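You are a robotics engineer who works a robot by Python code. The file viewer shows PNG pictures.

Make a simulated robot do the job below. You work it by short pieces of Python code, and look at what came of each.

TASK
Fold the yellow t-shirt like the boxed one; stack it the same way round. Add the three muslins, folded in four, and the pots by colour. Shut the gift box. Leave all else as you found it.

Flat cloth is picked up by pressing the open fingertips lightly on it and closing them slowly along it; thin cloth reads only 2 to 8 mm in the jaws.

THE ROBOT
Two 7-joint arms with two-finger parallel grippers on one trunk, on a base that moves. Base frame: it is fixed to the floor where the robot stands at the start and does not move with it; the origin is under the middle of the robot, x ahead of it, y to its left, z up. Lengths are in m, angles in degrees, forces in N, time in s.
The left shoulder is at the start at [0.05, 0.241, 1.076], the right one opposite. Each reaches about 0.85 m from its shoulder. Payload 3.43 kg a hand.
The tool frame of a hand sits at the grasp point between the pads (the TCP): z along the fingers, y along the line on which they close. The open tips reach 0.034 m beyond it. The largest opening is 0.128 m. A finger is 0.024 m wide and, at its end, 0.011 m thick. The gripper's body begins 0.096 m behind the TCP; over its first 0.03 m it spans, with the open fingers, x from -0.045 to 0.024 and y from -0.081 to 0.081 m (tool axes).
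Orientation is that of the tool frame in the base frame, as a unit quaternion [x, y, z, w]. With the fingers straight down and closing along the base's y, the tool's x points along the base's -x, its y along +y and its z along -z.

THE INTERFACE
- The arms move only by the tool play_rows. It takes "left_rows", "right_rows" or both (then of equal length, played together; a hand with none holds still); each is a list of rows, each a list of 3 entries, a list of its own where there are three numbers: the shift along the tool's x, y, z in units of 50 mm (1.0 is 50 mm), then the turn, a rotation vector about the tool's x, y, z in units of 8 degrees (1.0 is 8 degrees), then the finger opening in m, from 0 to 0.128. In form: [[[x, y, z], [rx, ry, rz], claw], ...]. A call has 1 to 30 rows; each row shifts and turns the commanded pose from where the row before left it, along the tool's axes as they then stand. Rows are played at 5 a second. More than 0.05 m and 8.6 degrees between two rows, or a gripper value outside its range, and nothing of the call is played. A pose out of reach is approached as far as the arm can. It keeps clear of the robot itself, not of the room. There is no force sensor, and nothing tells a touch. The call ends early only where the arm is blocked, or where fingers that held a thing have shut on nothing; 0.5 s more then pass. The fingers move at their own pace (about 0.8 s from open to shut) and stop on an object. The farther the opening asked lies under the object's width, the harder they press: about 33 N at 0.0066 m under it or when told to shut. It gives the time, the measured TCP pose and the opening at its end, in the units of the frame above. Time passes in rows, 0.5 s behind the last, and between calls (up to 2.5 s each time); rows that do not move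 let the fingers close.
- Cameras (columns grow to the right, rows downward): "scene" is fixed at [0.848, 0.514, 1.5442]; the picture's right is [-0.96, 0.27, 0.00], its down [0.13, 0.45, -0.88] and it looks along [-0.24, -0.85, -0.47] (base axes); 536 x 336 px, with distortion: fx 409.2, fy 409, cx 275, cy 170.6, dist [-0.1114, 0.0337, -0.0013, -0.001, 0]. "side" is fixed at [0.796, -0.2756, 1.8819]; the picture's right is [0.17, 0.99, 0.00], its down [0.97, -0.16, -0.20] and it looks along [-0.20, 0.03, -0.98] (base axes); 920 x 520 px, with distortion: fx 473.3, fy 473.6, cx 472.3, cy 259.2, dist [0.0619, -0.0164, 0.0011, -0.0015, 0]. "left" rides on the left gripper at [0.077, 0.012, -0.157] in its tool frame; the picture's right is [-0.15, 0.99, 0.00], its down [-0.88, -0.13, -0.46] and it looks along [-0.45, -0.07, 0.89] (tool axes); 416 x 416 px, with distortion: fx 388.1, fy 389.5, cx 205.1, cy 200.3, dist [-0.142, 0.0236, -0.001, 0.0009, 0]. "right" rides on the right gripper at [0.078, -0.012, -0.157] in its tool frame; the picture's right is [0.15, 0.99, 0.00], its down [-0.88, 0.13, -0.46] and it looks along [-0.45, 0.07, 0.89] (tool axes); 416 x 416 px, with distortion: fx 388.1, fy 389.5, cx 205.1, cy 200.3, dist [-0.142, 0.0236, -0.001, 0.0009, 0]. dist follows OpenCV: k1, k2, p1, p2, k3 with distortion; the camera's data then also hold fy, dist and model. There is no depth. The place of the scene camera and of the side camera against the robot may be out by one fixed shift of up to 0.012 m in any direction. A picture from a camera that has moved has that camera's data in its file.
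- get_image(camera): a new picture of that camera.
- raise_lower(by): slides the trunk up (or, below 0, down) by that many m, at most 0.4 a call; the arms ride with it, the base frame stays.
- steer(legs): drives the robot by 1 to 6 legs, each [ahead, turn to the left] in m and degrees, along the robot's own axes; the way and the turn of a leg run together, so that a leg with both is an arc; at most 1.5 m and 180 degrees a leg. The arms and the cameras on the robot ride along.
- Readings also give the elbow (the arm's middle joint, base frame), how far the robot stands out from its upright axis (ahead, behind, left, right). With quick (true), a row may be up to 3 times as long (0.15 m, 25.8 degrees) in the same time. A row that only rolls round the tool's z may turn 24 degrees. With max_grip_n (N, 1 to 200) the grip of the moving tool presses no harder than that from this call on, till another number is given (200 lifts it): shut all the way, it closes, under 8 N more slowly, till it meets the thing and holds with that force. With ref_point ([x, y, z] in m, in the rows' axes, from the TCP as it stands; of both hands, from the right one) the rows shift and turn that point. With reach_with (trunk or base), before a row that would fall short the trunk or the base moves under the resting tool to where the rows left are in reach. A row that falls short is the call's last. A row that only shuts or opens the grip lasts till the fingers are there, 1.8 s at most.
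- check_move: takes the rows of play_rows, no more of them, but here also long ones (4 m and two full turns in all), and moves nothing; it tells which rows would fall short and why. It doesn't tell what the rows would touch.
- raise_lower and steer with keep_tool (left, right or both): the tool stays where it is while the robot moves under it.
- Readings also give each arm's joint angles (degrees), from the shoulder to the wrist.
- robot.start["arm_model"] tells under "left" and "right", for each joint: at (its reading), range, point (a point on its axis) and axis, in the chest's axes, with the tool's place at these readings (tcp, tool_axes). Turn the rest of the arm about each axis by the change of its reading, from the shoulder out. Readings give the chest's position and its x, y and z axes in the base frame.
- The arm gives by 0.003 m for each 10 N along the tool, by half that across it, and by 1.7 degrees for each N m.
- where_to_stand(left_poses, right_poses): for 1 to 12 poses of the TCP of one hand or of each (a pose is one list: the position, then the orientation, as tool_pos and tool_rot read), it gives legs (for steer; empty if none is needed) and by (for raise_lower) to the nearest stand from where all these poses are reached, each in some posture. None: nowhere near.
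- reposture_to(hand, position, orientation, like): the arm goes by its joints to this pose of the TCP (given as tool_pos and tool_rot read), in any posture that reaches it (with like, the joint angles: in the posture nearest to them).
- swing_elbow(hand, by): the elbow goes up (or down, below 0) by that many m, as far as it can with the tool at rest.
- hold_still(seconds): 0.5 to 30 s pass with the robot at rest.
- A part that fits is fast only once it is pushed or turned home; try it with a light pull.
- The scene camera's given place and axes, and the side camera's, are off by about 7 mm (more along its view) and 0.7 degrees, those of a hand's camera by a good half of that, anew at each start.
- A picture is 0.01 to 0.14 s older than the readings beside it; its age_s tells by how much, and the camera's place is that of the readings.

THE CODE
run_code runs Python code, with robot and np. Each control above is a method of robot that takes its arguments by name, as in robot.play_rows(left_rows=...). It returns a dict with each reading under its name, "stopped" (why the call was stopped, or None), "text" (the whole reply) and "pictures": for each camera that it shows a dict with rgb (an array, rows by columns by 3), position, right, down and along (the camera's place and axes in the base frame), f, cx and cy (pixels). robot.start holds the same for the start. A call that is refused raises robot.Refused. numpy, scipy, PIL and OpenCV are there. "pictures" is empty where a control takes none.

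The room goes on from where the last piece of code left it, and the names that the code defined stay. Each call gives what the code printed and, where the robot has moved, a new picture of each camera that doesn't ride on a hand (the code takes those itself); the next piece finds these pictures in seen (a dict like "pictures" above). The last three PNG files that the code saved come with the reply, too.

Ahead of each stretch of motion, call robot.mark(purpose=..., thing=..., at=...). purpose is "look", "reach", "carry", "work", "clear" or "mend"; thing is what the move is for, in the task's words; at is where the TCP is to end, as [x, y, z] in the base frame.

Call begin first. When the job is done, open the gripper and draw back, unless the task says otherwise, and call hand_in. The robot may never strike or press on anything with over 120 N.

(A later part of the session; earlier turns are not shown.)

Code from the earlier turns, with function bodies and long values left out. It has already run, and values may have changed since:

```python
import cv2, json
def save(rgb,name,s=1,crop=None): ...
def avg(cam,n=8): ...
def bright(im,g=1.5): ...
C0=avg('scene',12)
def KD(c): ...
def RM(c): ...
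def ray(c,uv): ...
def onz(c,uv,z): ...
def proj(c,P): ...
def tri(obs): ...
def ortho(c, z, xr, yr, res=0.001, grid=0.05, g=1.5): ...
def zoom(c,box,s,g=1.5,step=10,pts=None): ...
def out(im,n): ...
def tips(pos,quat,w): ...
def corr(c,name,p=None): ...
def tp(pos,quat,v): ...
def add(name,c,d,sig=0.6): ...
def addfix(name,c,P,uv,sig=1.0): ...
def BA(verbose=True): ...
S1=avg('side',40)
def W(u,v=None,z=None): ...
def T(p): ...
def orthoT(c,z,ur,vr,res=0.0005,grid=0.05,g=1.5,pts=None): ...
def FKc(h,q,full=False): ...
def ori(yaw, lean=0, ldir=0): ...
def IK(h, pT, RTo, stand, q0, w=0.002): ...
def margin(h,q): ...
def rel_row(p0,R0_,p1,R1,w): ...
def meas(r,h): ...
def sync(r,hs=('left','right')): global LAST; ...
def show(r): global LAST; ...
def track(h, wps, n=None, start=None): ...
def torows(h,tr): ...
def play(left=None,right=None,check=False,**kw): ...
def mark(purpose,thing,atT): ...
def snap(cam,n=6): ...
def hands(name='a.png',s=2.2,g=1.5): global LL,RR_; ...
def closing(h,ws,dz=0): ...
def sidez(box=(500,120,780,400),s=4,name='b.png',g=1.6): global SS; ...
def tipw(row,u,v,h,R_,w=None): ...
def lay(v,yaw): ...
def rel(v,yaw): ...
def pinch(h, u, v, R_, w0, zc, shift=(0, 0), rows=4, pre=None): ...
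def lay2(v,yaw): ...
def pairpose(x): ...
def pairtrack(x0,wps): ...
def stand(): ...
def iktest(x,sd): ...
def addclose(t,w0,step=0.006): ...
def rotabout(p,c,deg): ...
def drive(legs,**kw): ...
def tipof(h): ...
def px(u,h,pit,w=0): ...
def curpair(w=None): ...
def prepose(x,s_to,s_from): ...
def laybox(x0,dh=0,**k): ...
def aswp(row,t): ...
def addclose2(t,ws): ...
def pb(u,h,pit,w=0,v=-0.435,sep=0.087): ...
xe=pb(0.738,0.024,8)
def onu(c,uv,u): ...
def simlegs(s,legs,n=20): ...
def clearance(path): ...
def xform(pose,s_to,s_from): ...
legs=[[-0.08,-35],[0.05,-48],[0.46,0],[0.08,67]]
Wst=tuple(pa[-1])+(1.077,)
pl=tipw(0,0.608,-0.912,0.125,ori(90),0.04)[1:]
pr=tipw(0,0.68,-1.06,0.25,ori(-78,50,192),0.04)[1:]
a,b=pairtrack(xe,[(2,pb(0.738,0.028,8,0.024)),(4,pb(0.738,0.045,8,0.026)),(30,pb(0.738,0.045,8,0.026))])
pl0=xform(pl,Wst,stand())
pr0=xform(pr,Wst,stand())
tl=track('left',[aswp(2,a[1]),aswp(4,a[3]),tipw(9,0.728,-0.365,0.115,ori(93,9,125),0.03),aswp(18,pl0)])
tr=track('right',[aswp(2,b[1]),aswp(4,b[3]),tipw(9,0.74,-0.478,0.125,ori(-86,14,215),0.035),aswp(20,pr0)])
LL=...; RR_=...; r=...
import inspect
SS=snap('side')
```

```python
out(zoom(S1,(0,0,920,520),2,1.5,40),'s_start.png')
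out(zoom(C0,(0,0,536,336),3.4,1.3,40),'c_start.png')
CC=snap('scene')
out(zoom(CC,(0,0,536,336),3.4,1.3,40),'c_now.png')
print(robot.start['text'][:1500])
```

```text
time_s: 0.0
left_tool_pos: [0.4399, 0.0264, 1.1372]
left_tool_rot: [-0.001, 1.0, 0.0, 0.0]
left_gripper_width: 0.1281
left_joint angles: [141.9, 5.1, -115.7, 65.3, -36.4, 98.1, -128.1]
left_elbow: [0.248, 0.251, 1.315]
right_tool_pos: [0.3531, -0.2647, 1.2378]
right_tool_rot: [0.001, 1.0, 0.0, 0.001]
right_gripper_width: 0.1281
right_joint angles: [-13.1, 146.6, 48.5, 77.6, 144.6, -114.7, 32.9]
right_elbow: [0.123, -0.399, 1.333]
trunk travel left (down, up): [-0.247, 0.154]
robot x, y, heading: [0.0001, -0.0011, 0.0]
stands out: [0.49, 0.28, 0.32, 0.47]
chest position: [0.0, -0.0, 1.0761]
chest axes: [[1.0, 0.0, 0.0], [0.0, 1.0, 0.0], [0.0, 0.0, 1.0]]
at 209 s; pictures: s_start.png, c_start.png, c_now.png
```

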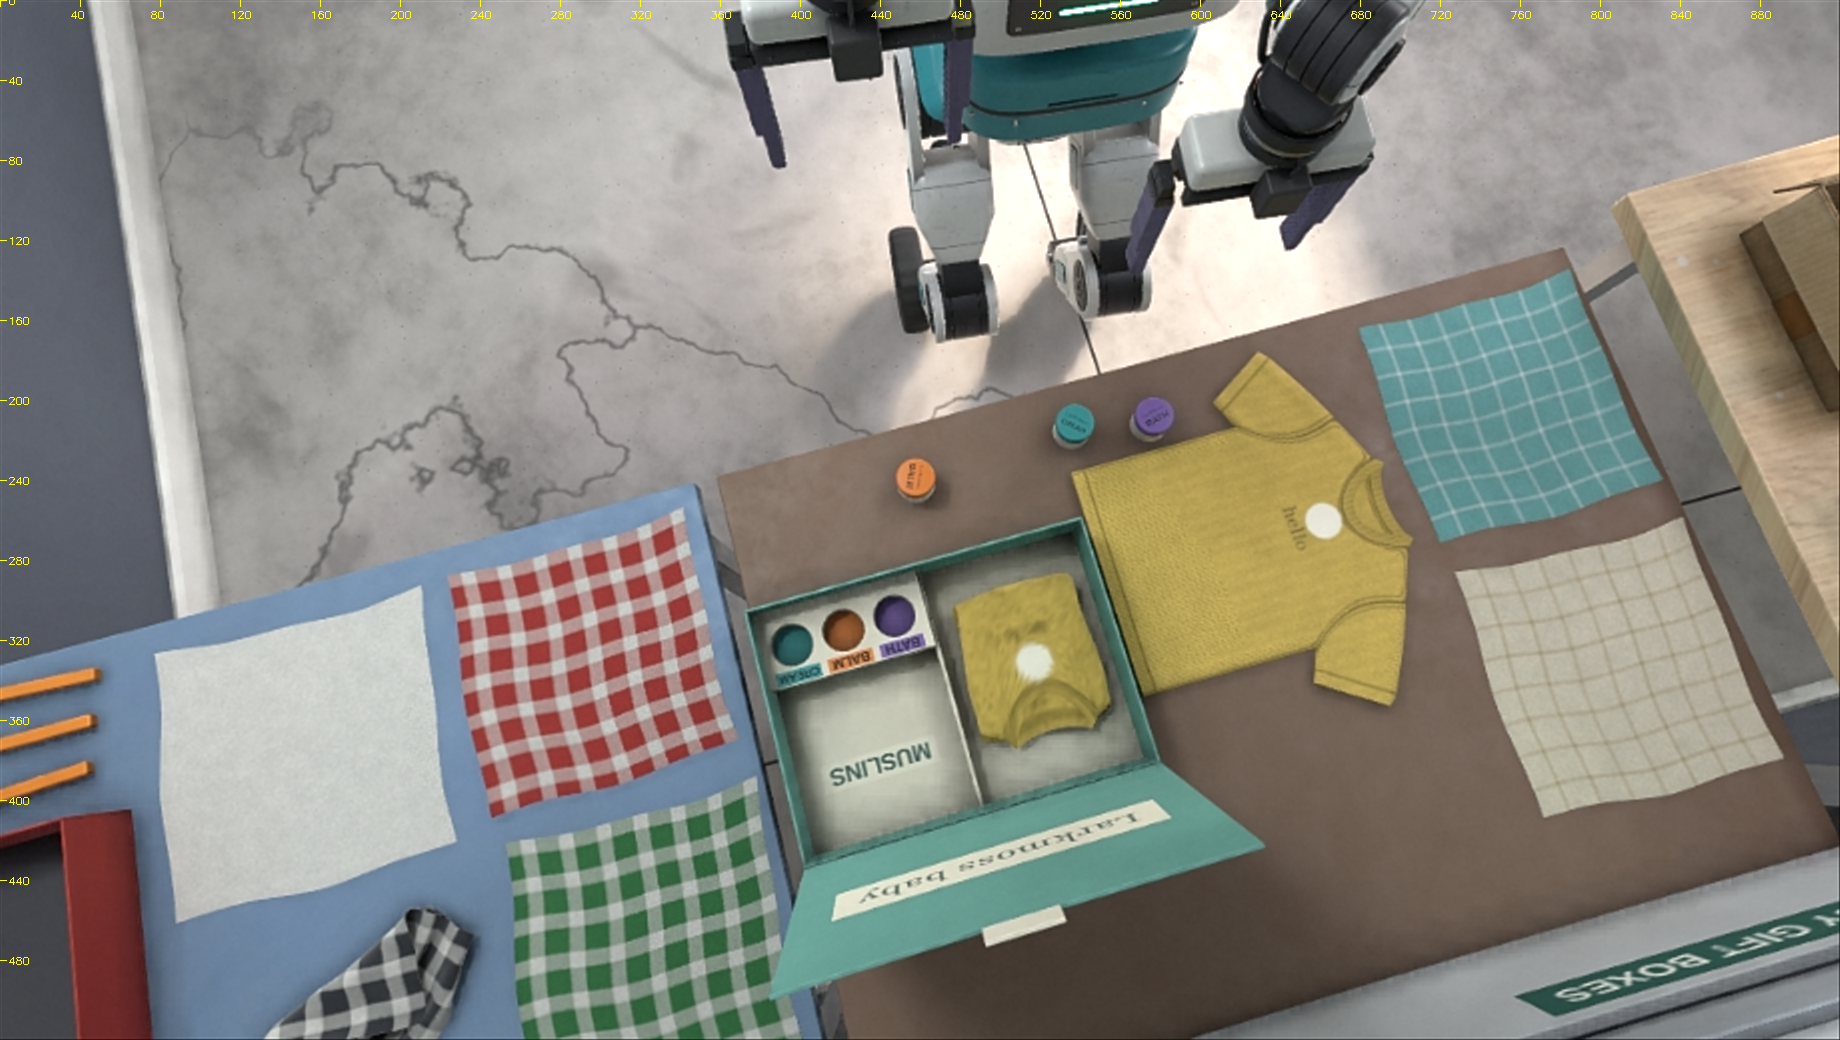

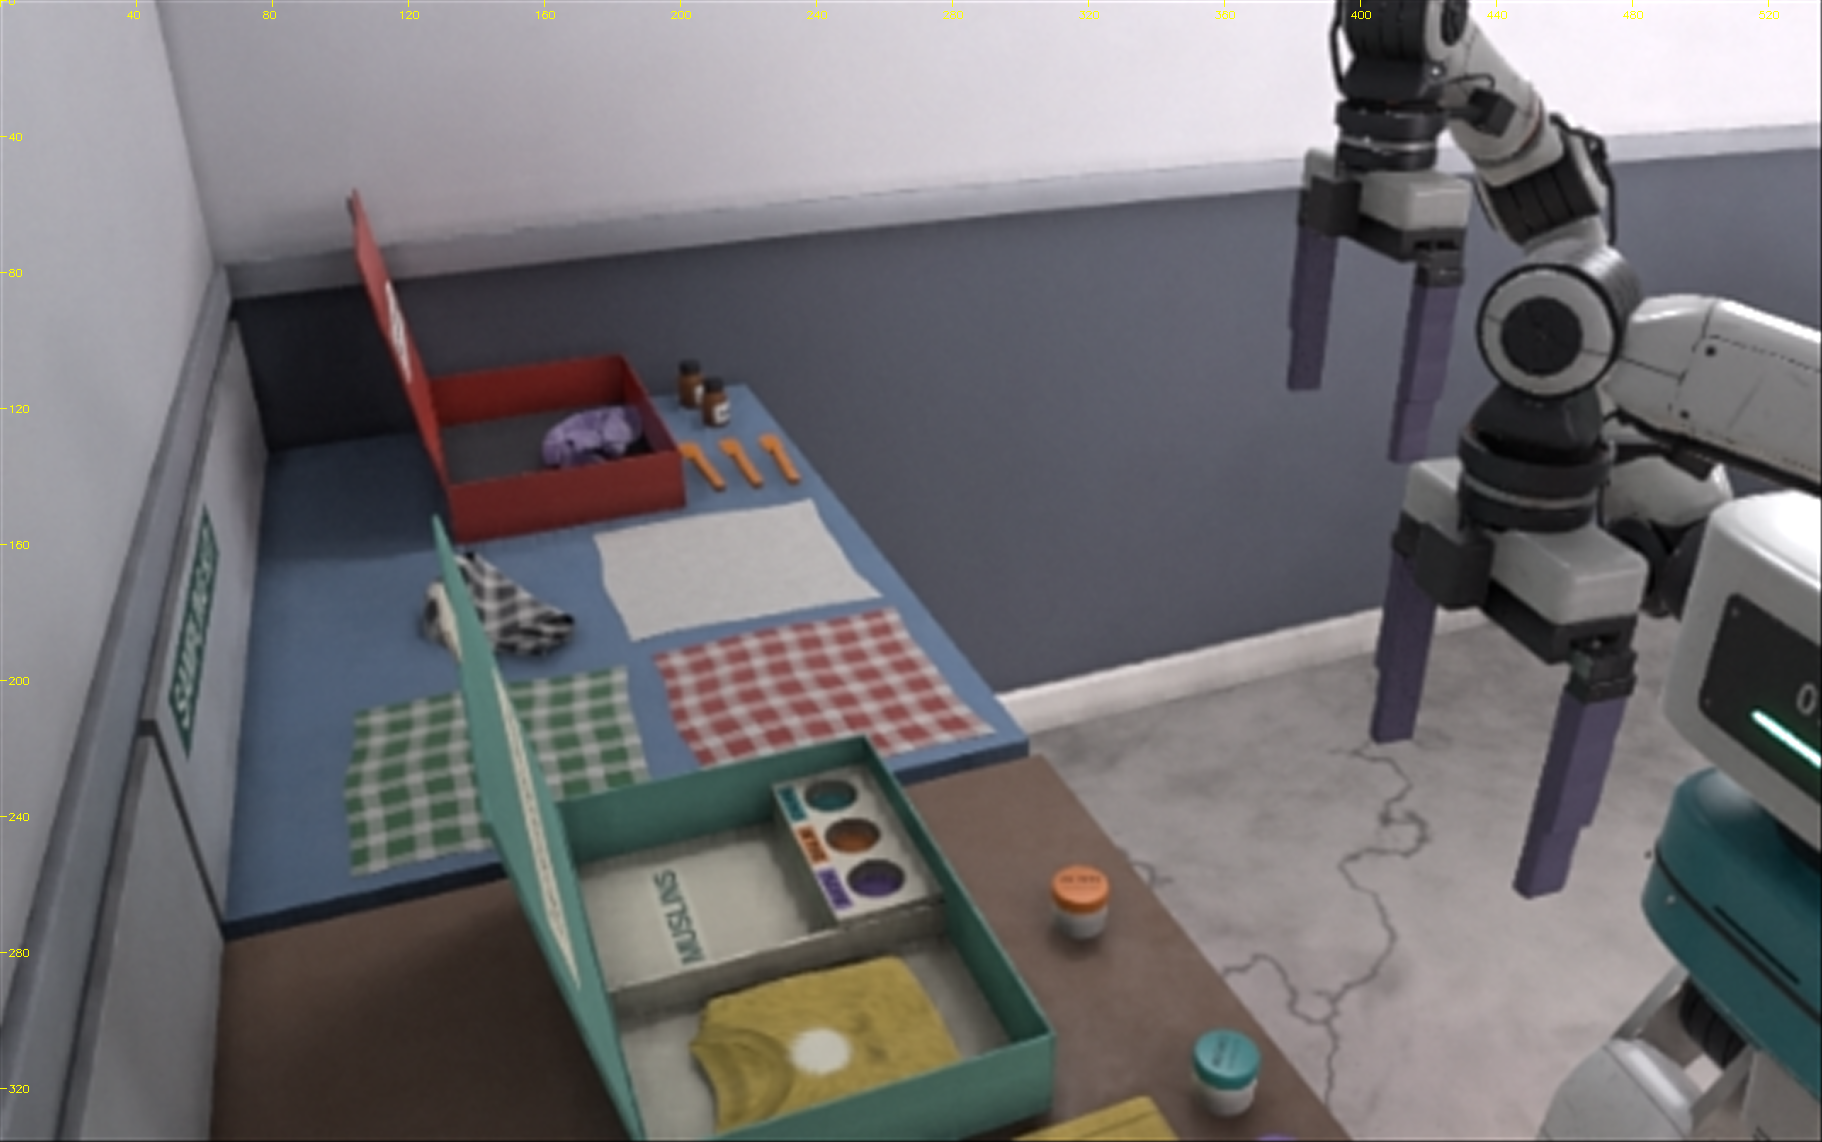

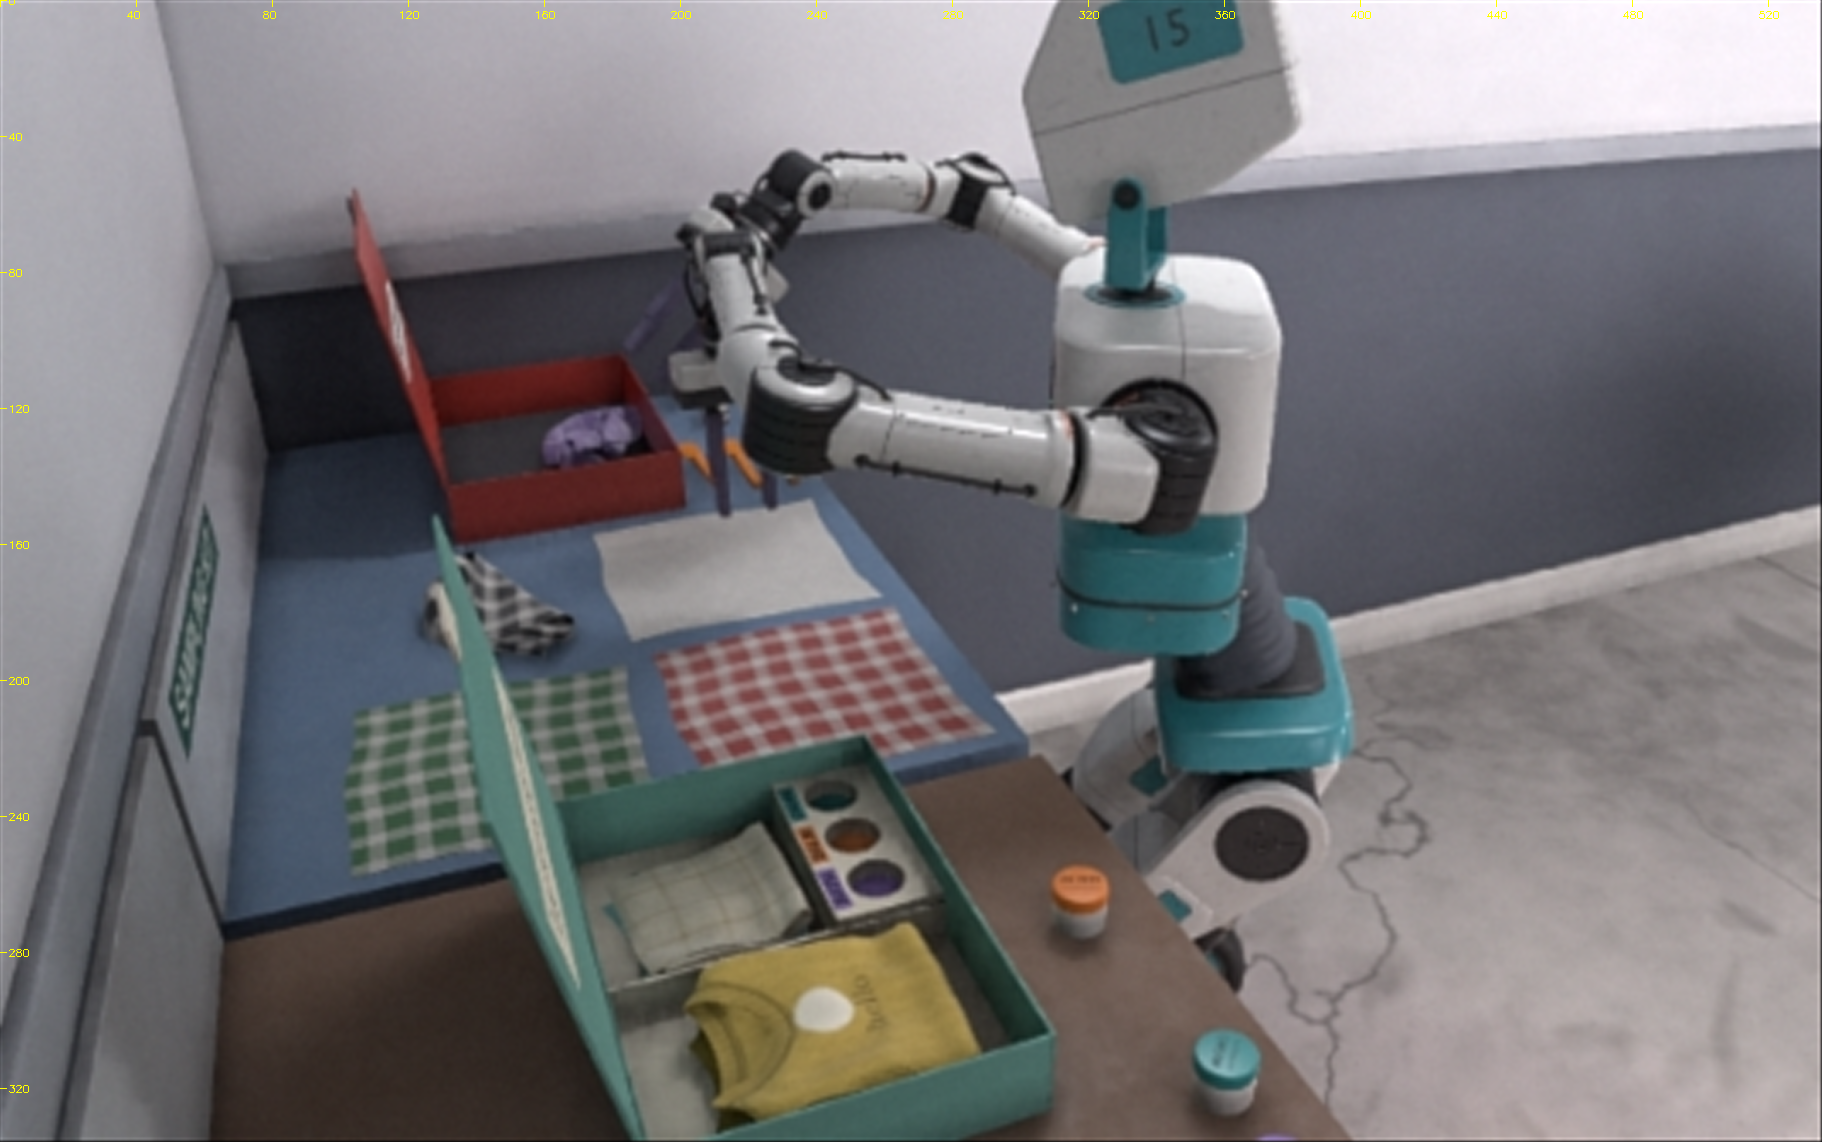

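```python
import linecache
ks=sorted([k for k in linecache.cache if k.startswith('code')],key=lambda s:int(s[4:]))
print(ks)
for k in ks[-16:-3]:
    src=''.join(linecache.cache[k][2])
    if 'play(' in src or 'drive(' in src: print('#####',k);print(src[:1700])
out(np.hstack([orthoT(S1,0.801,(0.43,0.80),(-1.22,-0.85),res=0.0005),orthoT(LL,0.801,(0.43,0.80),(-1.22,-0.85),res=0.0005)]),'o.png')
```

```text
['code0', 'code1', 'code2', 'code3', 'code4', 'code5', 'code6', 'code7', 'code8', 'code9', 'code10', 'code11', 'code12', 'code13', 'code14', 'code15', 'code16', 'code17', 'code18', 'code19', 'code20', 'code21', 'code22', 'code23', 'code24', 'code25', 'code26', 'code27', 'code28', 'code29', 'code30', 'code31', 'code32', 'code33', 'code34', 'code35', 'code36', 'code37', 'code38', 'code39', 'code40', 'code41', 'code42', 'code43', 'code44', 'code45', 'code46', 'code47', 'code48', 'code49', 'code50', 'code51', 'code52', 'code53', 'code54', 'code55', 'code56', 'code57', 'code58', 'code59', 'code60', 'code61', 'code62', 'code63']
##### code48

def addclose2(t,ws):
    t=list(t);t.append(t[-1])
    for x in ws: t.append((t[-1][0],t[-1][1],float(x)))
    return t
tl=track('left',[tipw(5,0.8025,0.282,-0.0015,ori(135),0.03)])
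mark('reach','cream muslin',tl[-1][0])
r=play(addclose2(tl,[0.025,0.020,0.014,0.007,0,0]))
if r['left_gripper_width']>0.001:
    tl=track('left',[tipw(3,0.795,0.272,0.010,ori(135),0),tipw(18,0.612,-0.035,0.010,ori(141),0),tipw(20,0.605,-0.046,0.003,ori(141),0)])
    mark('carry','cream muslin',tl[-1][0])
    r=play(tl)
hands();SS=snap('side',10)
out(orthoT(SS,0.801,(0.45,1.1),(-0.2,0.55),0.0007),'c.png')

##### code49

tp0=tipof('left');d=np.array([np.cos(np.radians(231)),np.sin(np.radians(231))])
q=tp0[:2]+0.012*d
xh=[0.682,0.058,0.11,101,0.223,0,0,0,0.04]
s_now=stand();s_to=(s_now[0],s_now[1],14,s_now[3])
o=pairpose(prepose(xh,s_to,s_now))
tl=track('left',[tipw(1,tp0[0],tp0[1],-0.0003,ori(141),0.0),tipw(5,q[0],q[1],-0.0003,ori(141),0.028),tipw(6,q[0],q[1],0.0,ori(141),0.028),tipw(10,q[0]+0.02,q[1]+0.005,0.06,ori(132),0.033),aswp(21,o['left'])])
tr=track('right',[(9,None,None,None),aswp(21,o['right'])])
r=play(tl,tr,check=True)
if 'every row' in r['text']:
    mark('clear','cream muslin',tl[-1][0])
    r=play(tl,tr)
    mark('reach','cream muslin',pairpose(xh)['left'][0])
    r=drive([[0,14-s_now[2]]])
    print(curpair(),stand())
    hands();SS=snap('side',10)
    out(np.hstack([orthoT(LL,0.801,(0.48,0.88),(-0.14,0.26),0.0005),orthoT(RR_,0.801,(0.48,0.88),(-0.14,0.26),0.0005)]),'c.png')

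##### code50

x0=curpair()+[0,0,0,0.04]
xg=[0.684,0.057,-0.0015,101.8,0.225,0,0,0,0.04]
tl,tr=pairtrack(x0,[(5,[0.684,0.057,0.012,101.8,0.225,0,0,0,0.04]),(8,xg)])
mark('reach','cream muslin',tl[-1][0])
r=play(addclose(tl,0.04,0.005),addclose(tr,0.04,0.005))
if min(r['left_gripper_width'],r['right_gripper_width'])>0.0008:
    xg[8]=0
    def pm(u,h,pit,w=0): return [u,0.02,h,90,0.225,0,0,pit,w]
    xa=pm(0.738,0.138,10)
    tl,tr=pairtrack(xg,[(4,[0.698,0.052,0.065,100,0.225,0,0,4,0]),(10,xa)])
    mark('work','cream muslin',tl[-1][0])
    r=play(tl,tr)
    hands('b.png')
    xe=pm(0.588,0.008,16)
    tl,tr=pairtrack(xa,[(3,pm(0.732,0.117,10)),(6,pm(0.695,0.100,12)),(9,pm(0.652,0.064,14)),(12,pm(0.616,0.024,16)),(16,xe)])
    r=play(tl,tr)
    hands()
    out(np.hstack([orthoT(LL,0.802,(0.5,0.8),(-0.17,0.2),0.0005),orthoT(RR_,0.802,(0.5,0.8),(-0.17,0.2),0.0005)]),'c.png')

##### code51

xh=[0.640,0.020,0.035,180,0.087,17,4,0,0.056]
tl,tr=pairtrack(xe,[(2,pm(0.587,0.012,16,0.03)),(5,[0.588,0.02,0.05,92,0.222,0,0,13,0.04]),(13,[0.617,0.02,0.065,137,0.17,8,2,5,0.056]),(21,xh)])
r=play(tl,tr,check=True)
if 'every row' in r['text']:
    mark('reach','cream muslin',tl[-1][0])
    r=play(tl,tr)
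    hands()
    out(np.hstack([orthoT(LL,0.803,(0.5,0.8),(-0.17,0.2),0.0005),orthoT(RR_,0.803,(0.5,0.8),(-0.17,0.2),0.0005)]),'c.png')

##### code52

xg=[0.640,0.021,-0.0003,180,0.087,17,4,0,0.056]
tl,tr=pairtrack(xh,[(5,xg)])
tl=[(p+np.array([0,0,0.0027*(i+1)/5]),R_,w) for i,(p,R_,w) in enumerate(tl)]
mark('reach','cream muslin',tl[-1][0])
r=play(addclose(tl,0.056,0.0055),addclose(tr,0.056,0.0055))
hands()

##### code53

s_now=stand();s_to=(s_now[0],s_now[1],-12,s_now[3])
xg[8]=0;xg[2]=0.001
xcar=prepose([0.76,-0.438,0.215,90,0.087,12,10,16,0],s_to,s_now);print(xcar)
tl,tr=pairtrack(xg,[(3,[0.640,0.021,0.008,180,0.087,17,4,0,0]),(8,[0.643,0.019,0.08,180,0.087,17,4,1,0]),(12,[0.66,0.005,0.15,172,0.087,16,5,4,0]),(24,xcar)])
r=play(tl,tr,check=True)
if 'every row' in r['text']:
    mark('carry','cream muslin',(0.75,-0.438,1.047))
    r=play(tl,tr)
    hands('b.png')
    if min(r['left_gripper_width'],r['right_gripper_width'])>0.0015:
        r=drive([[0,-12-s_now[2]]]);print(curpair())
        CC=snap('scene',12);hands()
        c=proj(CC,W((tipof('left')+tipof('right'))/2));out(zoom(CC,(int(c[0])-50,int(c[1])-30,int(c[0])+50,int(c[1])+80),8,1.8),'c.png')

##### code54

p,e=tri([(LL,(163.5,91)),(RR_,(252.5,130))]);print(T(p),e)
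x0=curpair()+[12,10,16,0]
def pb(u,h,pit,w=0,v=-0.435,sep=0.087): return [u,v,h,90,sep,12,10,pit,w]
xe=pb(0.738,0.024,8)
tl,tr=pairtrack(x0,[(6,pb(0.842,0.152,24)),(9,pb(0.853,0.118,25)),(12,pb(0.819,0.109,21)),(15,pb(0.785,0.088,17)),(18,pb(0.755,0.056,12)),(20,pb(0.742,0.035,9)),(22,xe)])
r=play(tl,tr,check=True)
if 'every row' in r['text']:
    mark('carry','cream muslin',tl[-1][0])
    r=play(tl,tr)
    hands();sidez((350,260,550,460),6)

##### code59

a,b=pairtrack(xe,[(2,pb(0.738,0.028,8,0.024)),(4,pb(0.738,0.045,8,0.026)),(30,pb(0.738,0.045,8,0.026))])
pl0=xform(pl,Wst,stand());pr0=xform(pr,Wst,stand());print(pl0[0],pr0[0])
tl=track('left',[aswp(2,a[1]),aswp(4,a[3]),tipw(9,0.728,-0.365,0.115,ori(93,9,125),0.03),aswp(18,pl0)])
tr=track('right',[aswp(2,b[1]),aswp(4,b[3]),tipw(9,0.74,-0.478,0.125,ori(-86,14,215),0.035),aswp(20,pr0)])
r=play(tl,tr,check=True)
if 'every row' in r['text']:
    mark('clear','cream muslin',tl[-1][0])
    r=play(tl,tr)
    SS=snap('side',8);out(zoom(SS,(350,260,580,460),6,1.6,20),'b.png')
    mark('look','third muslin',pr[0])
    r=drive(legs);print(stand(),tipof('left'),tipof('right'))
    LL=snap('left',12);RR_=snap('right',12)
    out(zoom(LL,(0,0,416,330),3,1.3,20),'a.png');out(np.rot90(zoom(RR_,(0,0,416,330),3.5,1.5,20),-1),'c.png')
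at 209 s; pictures: o.png
```

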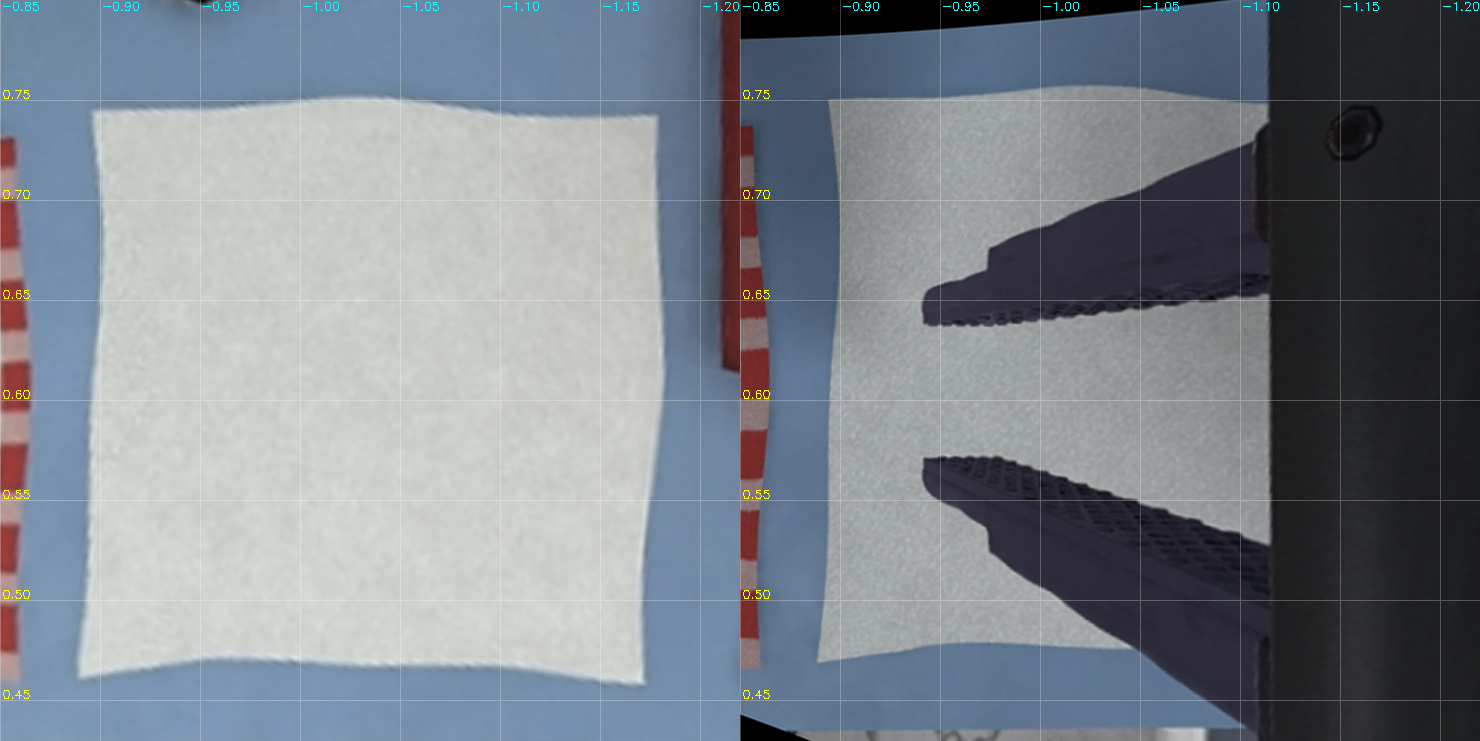

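```python
print(T(LL['position']),T(RR_['position']),T(SS['position']),T(CC['position']))
out(np.vstack([np.hstack([orthoT(c,0.801,(0.66,0.92),(-1.15,-0.75),res=0.0005) for c in cs]) for cs in((LL,RR_),(SS,CC))]),'o.png')
```

```text
[ 0.6219 -0.8309  1.117 ] [ 0.5653 -1.1653  1.1865] [ 0.7625 -0.3624  1.8819] [0.91   0.4236 1.5541]
at 209 s; pictures: o.png
```

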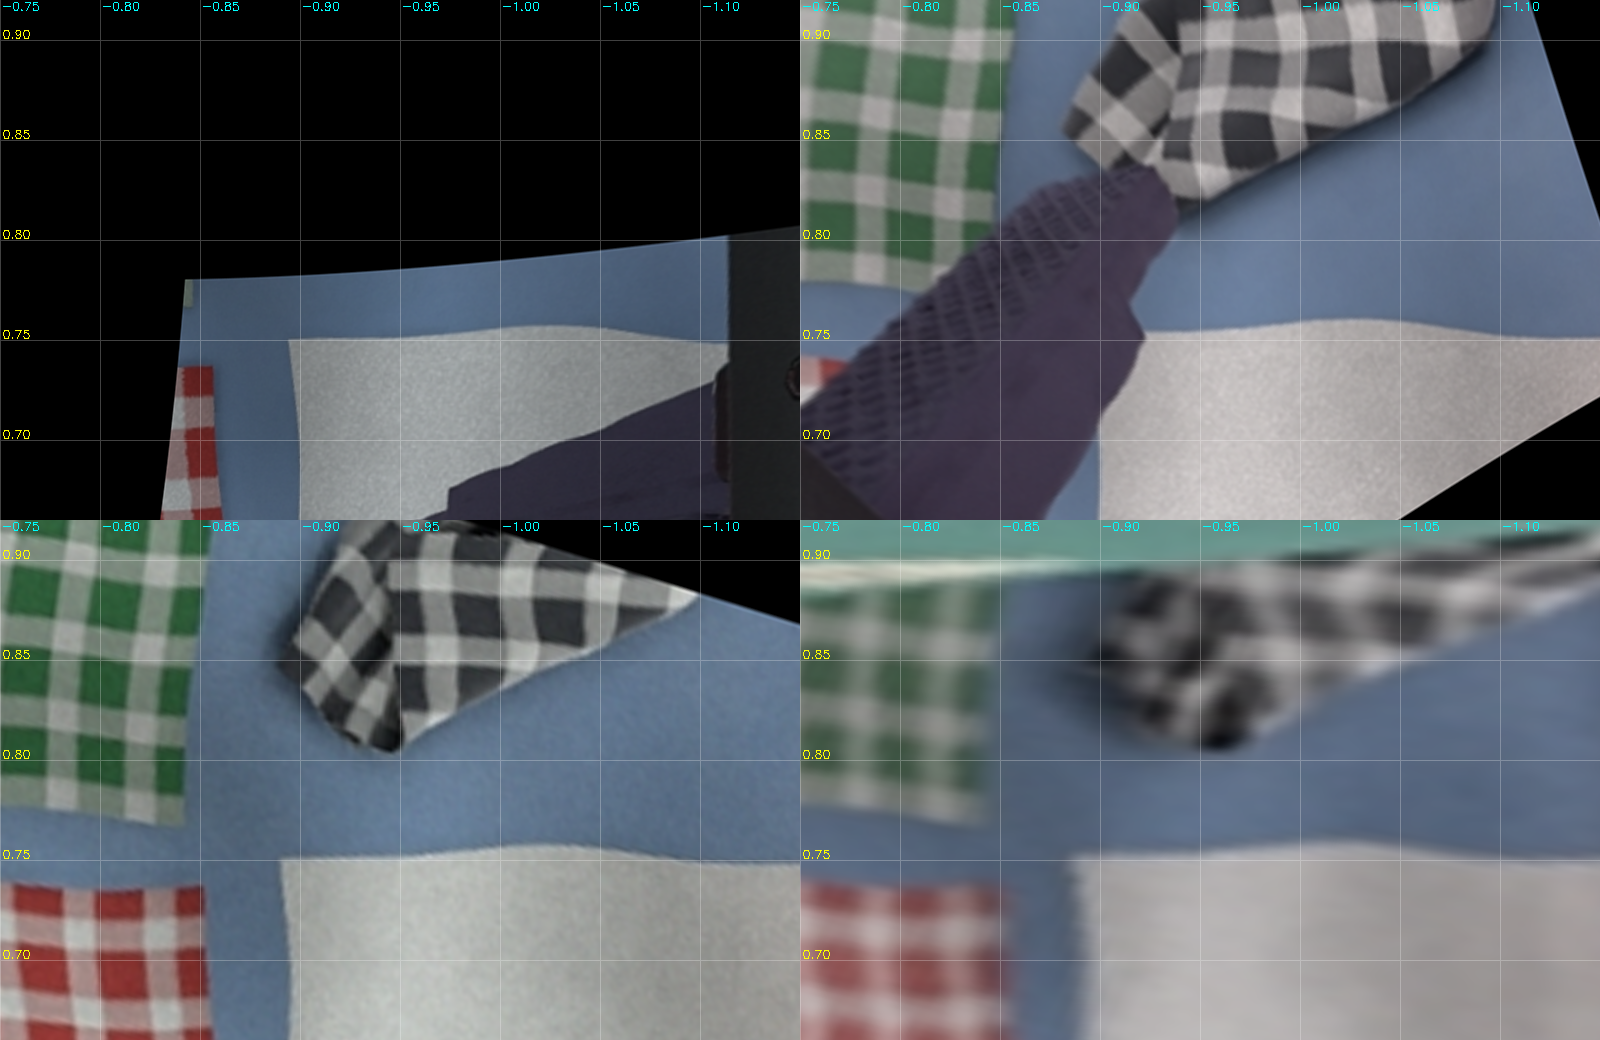

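```python
xg=[0.611,-1.036,-0.0015,89.5,0.232,0,0,0,0.04]
def atH(x,h): y=list(x);y[2]=h;return y
o1=pairpose(atH(xg,0.075));o2=pairpose(atH(xg,0.012));o3=pairpose(xg)
tl=track('left',[(5,None,None,None),aswp(14,o2['left']),aswp(17,o3['left'])])
tr=track('right',[aswp(10,o1['right']),aswp(14,o2['right']),aswp(17,o3['right'])])
r=play(tl,tr,check=True)
if 'every row' in r['text']:
    mark('reach','white muslin',tl[-1][0])
    r=play(addclose(tl,0.04,0.005),addclose(tr,0.04,0.005))
    hands()
```

```text
left rows 17 max step 0.35 max turn 0.01
right rows 17 max step 0.52 max turn 0.95
every row is in reach
t 215.8 stopped None base [0.2579, -0.6924, -21.6] chest z 1.0763
  left [ 0.6118 -0.9198  0.8351] err mm [-0.2  0.2  2.6] rot err [-0.1 -0.1 -0.1] w 0.0018 q [ 91  15 -92  85  91 -88   8]
  right [ 0.6106 -1.1511  0.8346] err mm [0.6 0.9 2.1] rot err [ 0.1 -0.2 -0. ] w 0.0021 q [  97   25 -104   66  100  -82  -78]
at 216 s; pictures: scene, side, a.png
```

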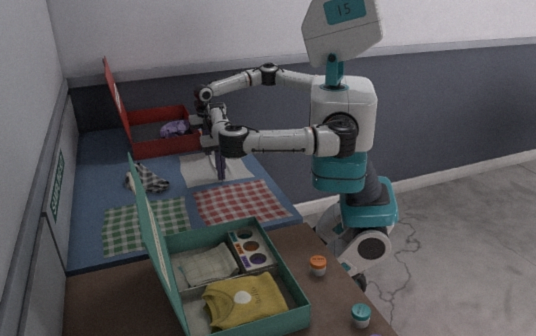

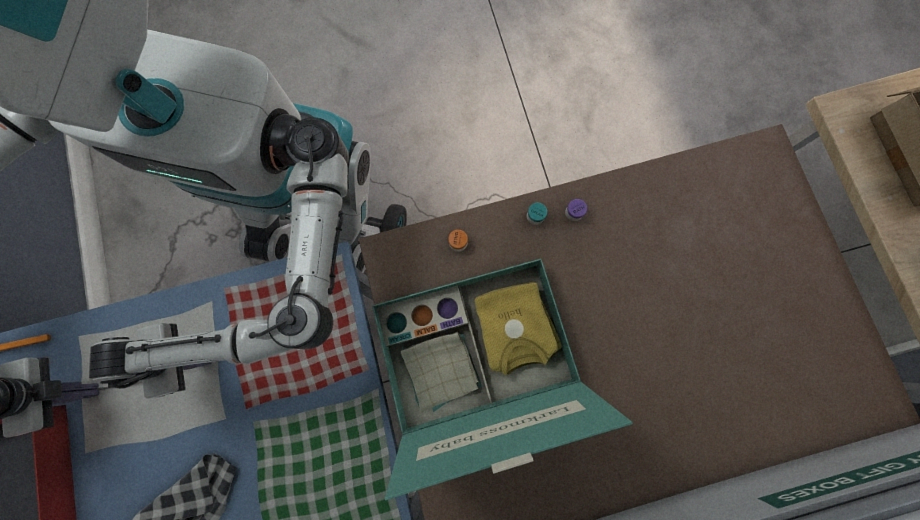

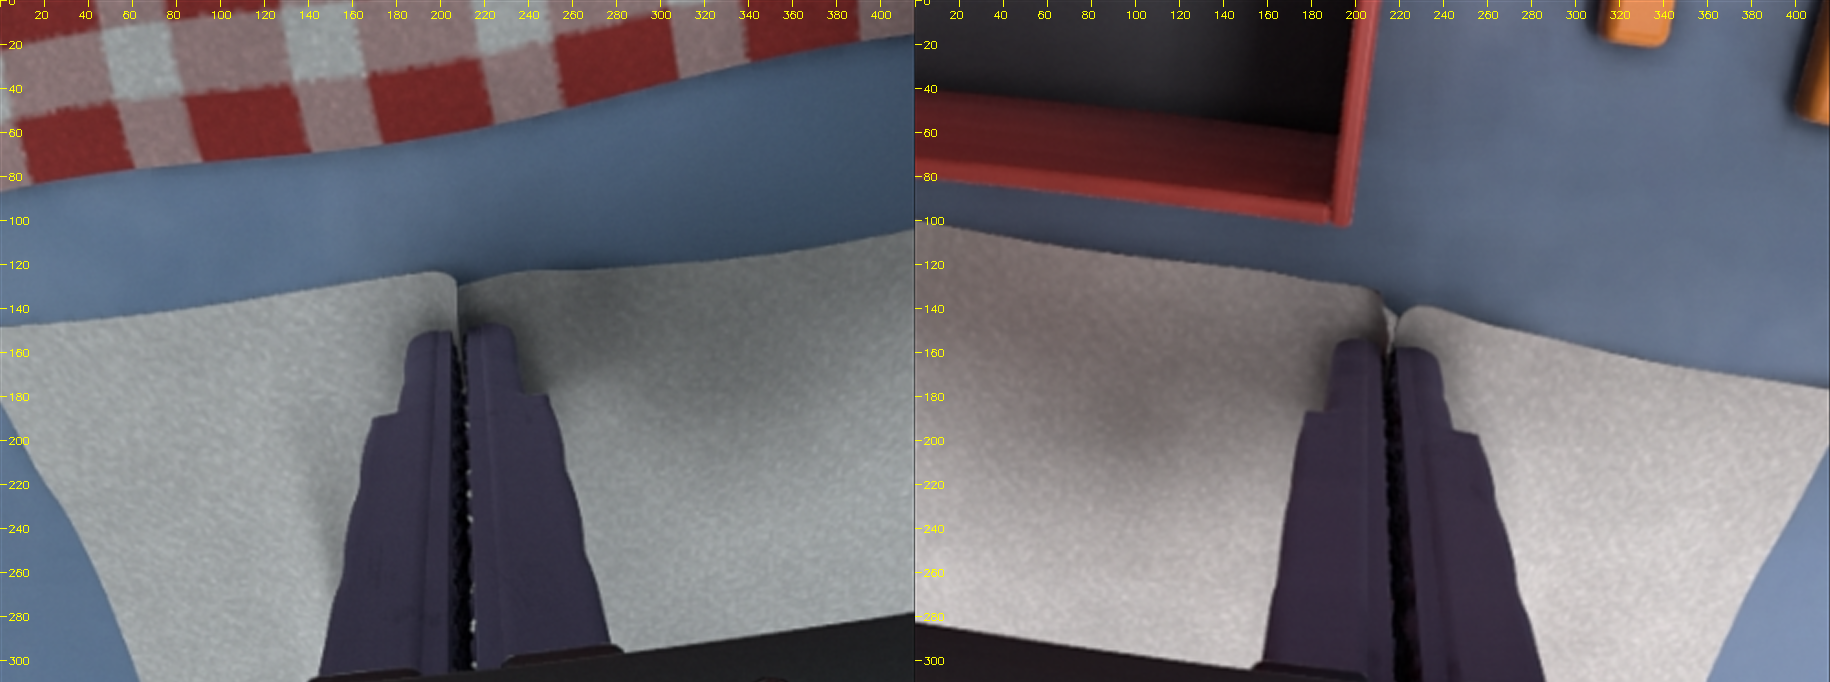

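```python
xg[8]=0
def pm(u,h,pit,w=0): return [u,-1.034,h,90,0.232,0,0,pit,w]
ua=0.680
xa=pm(ua,0.140,10)
tl,tr=pairtrack(xg,[(4,[0.627,-1.035,0.066,89.7,0.232,0,0,4,0]),(10,xa)])
xe=pm(ua-0.152,0.008,16)
tl2,tr2=pairtrack(xa,[(3,pm(ua-0.006,0.119,10)),(6,pm(ua-0.044,0.101,12)),(9,pm(ua-0.087,0.065,14)),(12,pm(ua-0.124,0.024,16)),(16,xe)])
r=play(tl+tl2,tr+tr2,check=True)
if 'every row' in r['text']:
    mark('work','white muslin',tl2[-1][0])
    r=play(tl,tr)
    hands('b.png')
    if min(r['left_gripper_width'],r['right_gripper_width'])>0.0008:
        r=play(tl2,tr2)
        hands()
        out(np.hstack([orthoT(LL,0.802,(0.45,0.75),(-1.22,-0.85),0.0005),orthoT(RR_,0.802,(0.45,0.75),(-1.22,-0.85),0.0005)]),'c.png')
```

```text
left rows 26 max step 0.45 max turn 0.16
right rows 26 max step 0.45 max turn 0.16
every row is in reach
t 218.3 stopped None base [0.2579, -0.6924, -21.6] chest z 1.0767
  left [ 0.6747 -0.9183  0.9737] err mm [ 0.6 -0.3  0.2] rot err [ 0.   0.  -0.3] w 0.0018 q [105  14 -88  76  92 -99   0]
  right [ 0.6745 -1.1499  0.9738] err mm [0.4 0.1 0.3] rot err [ 0.1 -0.1 -0. ] w 0.0021 q [107  17 -99  50 104 -87 -86]
t 223.5 stopped None base [0.2579, -0.6924, -21.6] chest z 1.0771
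  left [ 0.5186 -0.9179  0.841 ] err mm [-0.   0.1  0.3] rot err [ 0.1  0.1 -0.1] w 0.0018 q [ 96   5 -97 104  81 -92  37]
  right [ 0.5183 -1.149   0.8402] err mm [-0.3  1.  -0.5] rot err [-0.1 -0.   0.1] w 0.0021 q [ 102   53 -107  108   87  -66  -62]
at 224 s; pictures: scene, side, b.png, a.png, c.png
```

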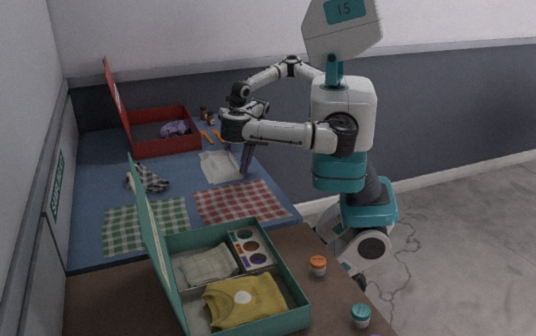

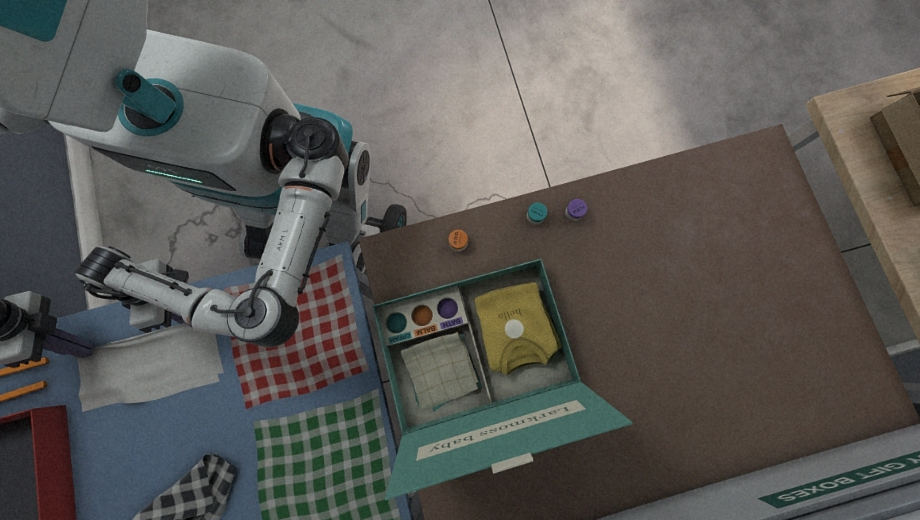

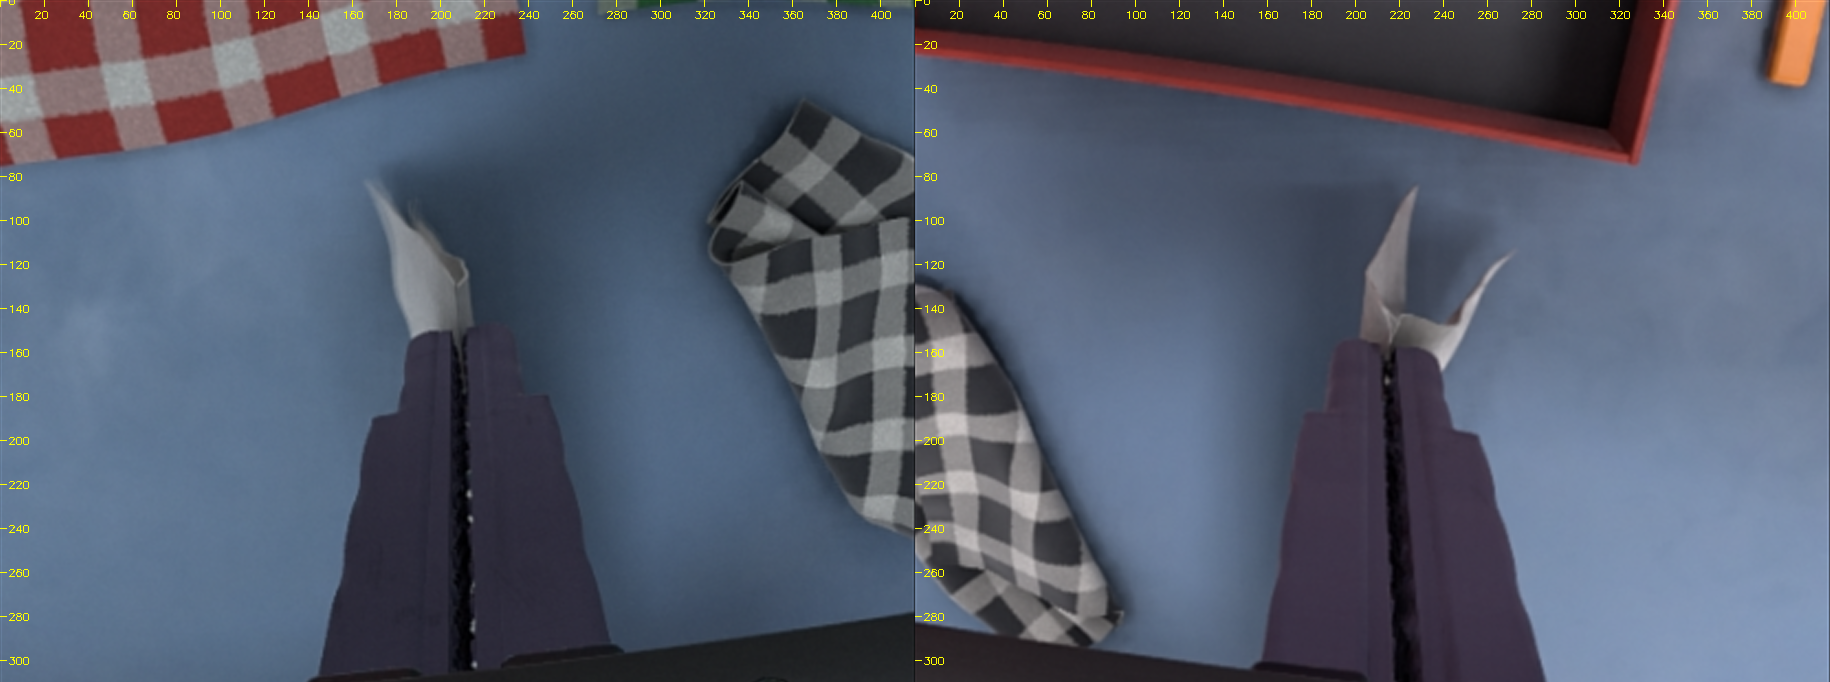

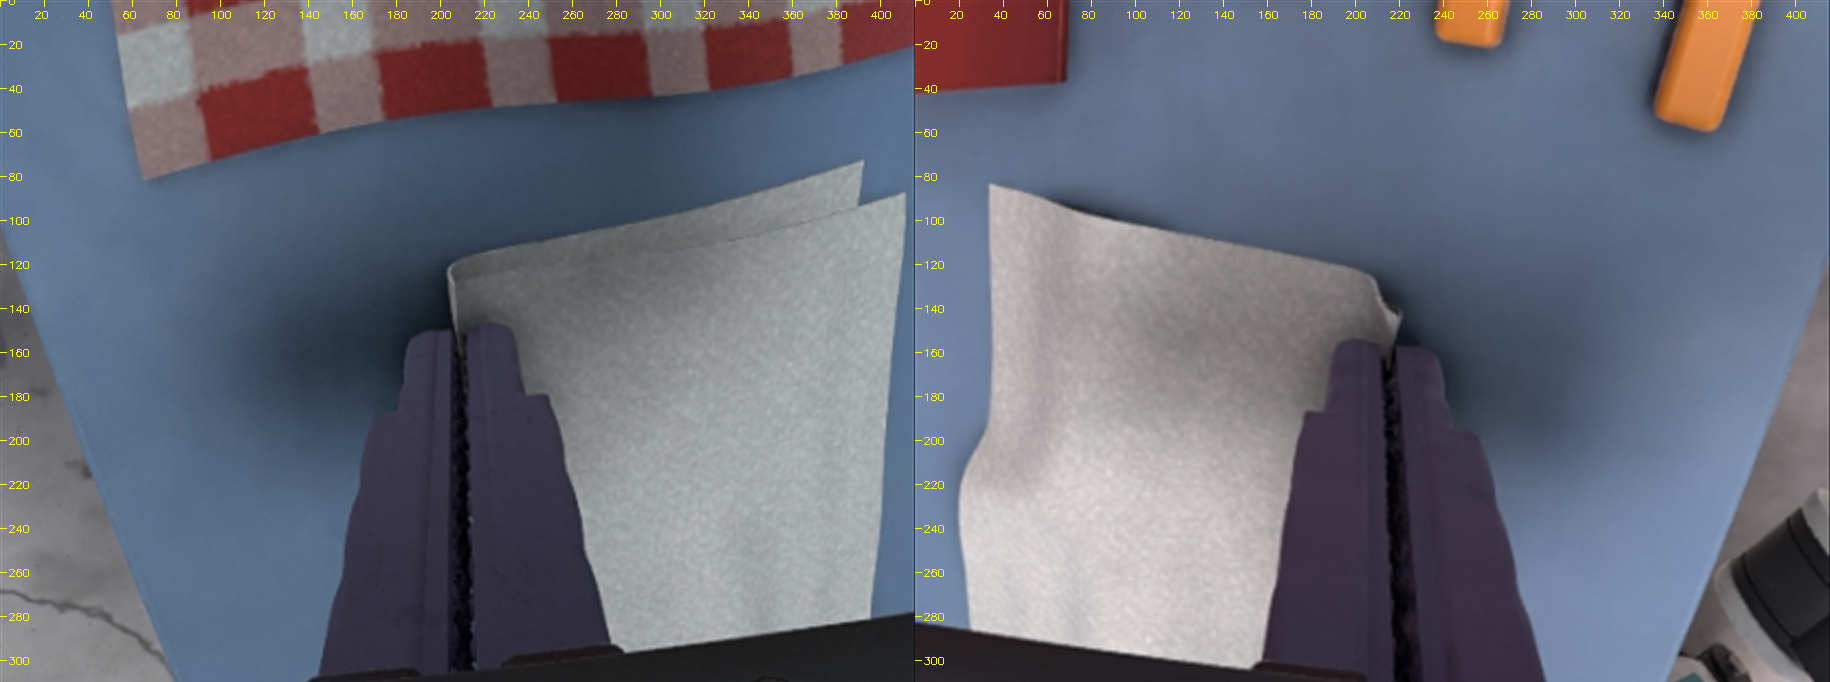

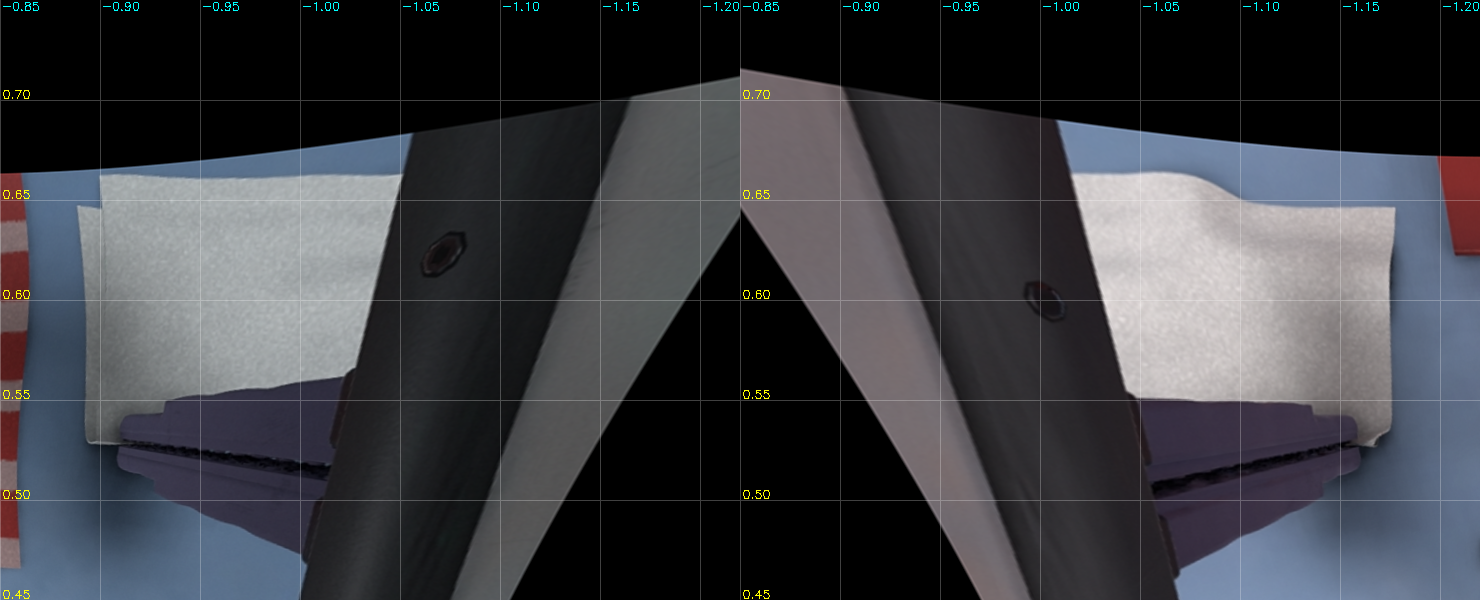

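```python
SS=snap('side',12);CC=snap('scene',16);RR_=snap('right',12)
out(zoom(SS,(60,310,240,430),8,1.5,20),'a.png')
out(zoom(CC,(185,135,265,195),16,1.3,10),'b.png')
im=RR_['rgb'].astype(float);im=np.clip((im-60)*2.0,0,255).astype(np.uint8)
out(cv2.resize(im[50:330,0:260],None,fx=4.5,fy=4.5,interpolation=cv2.INTER_CUBIC),'c.png')
```

```text
at 224 s; pictures: a.png, b.png, c.png
```

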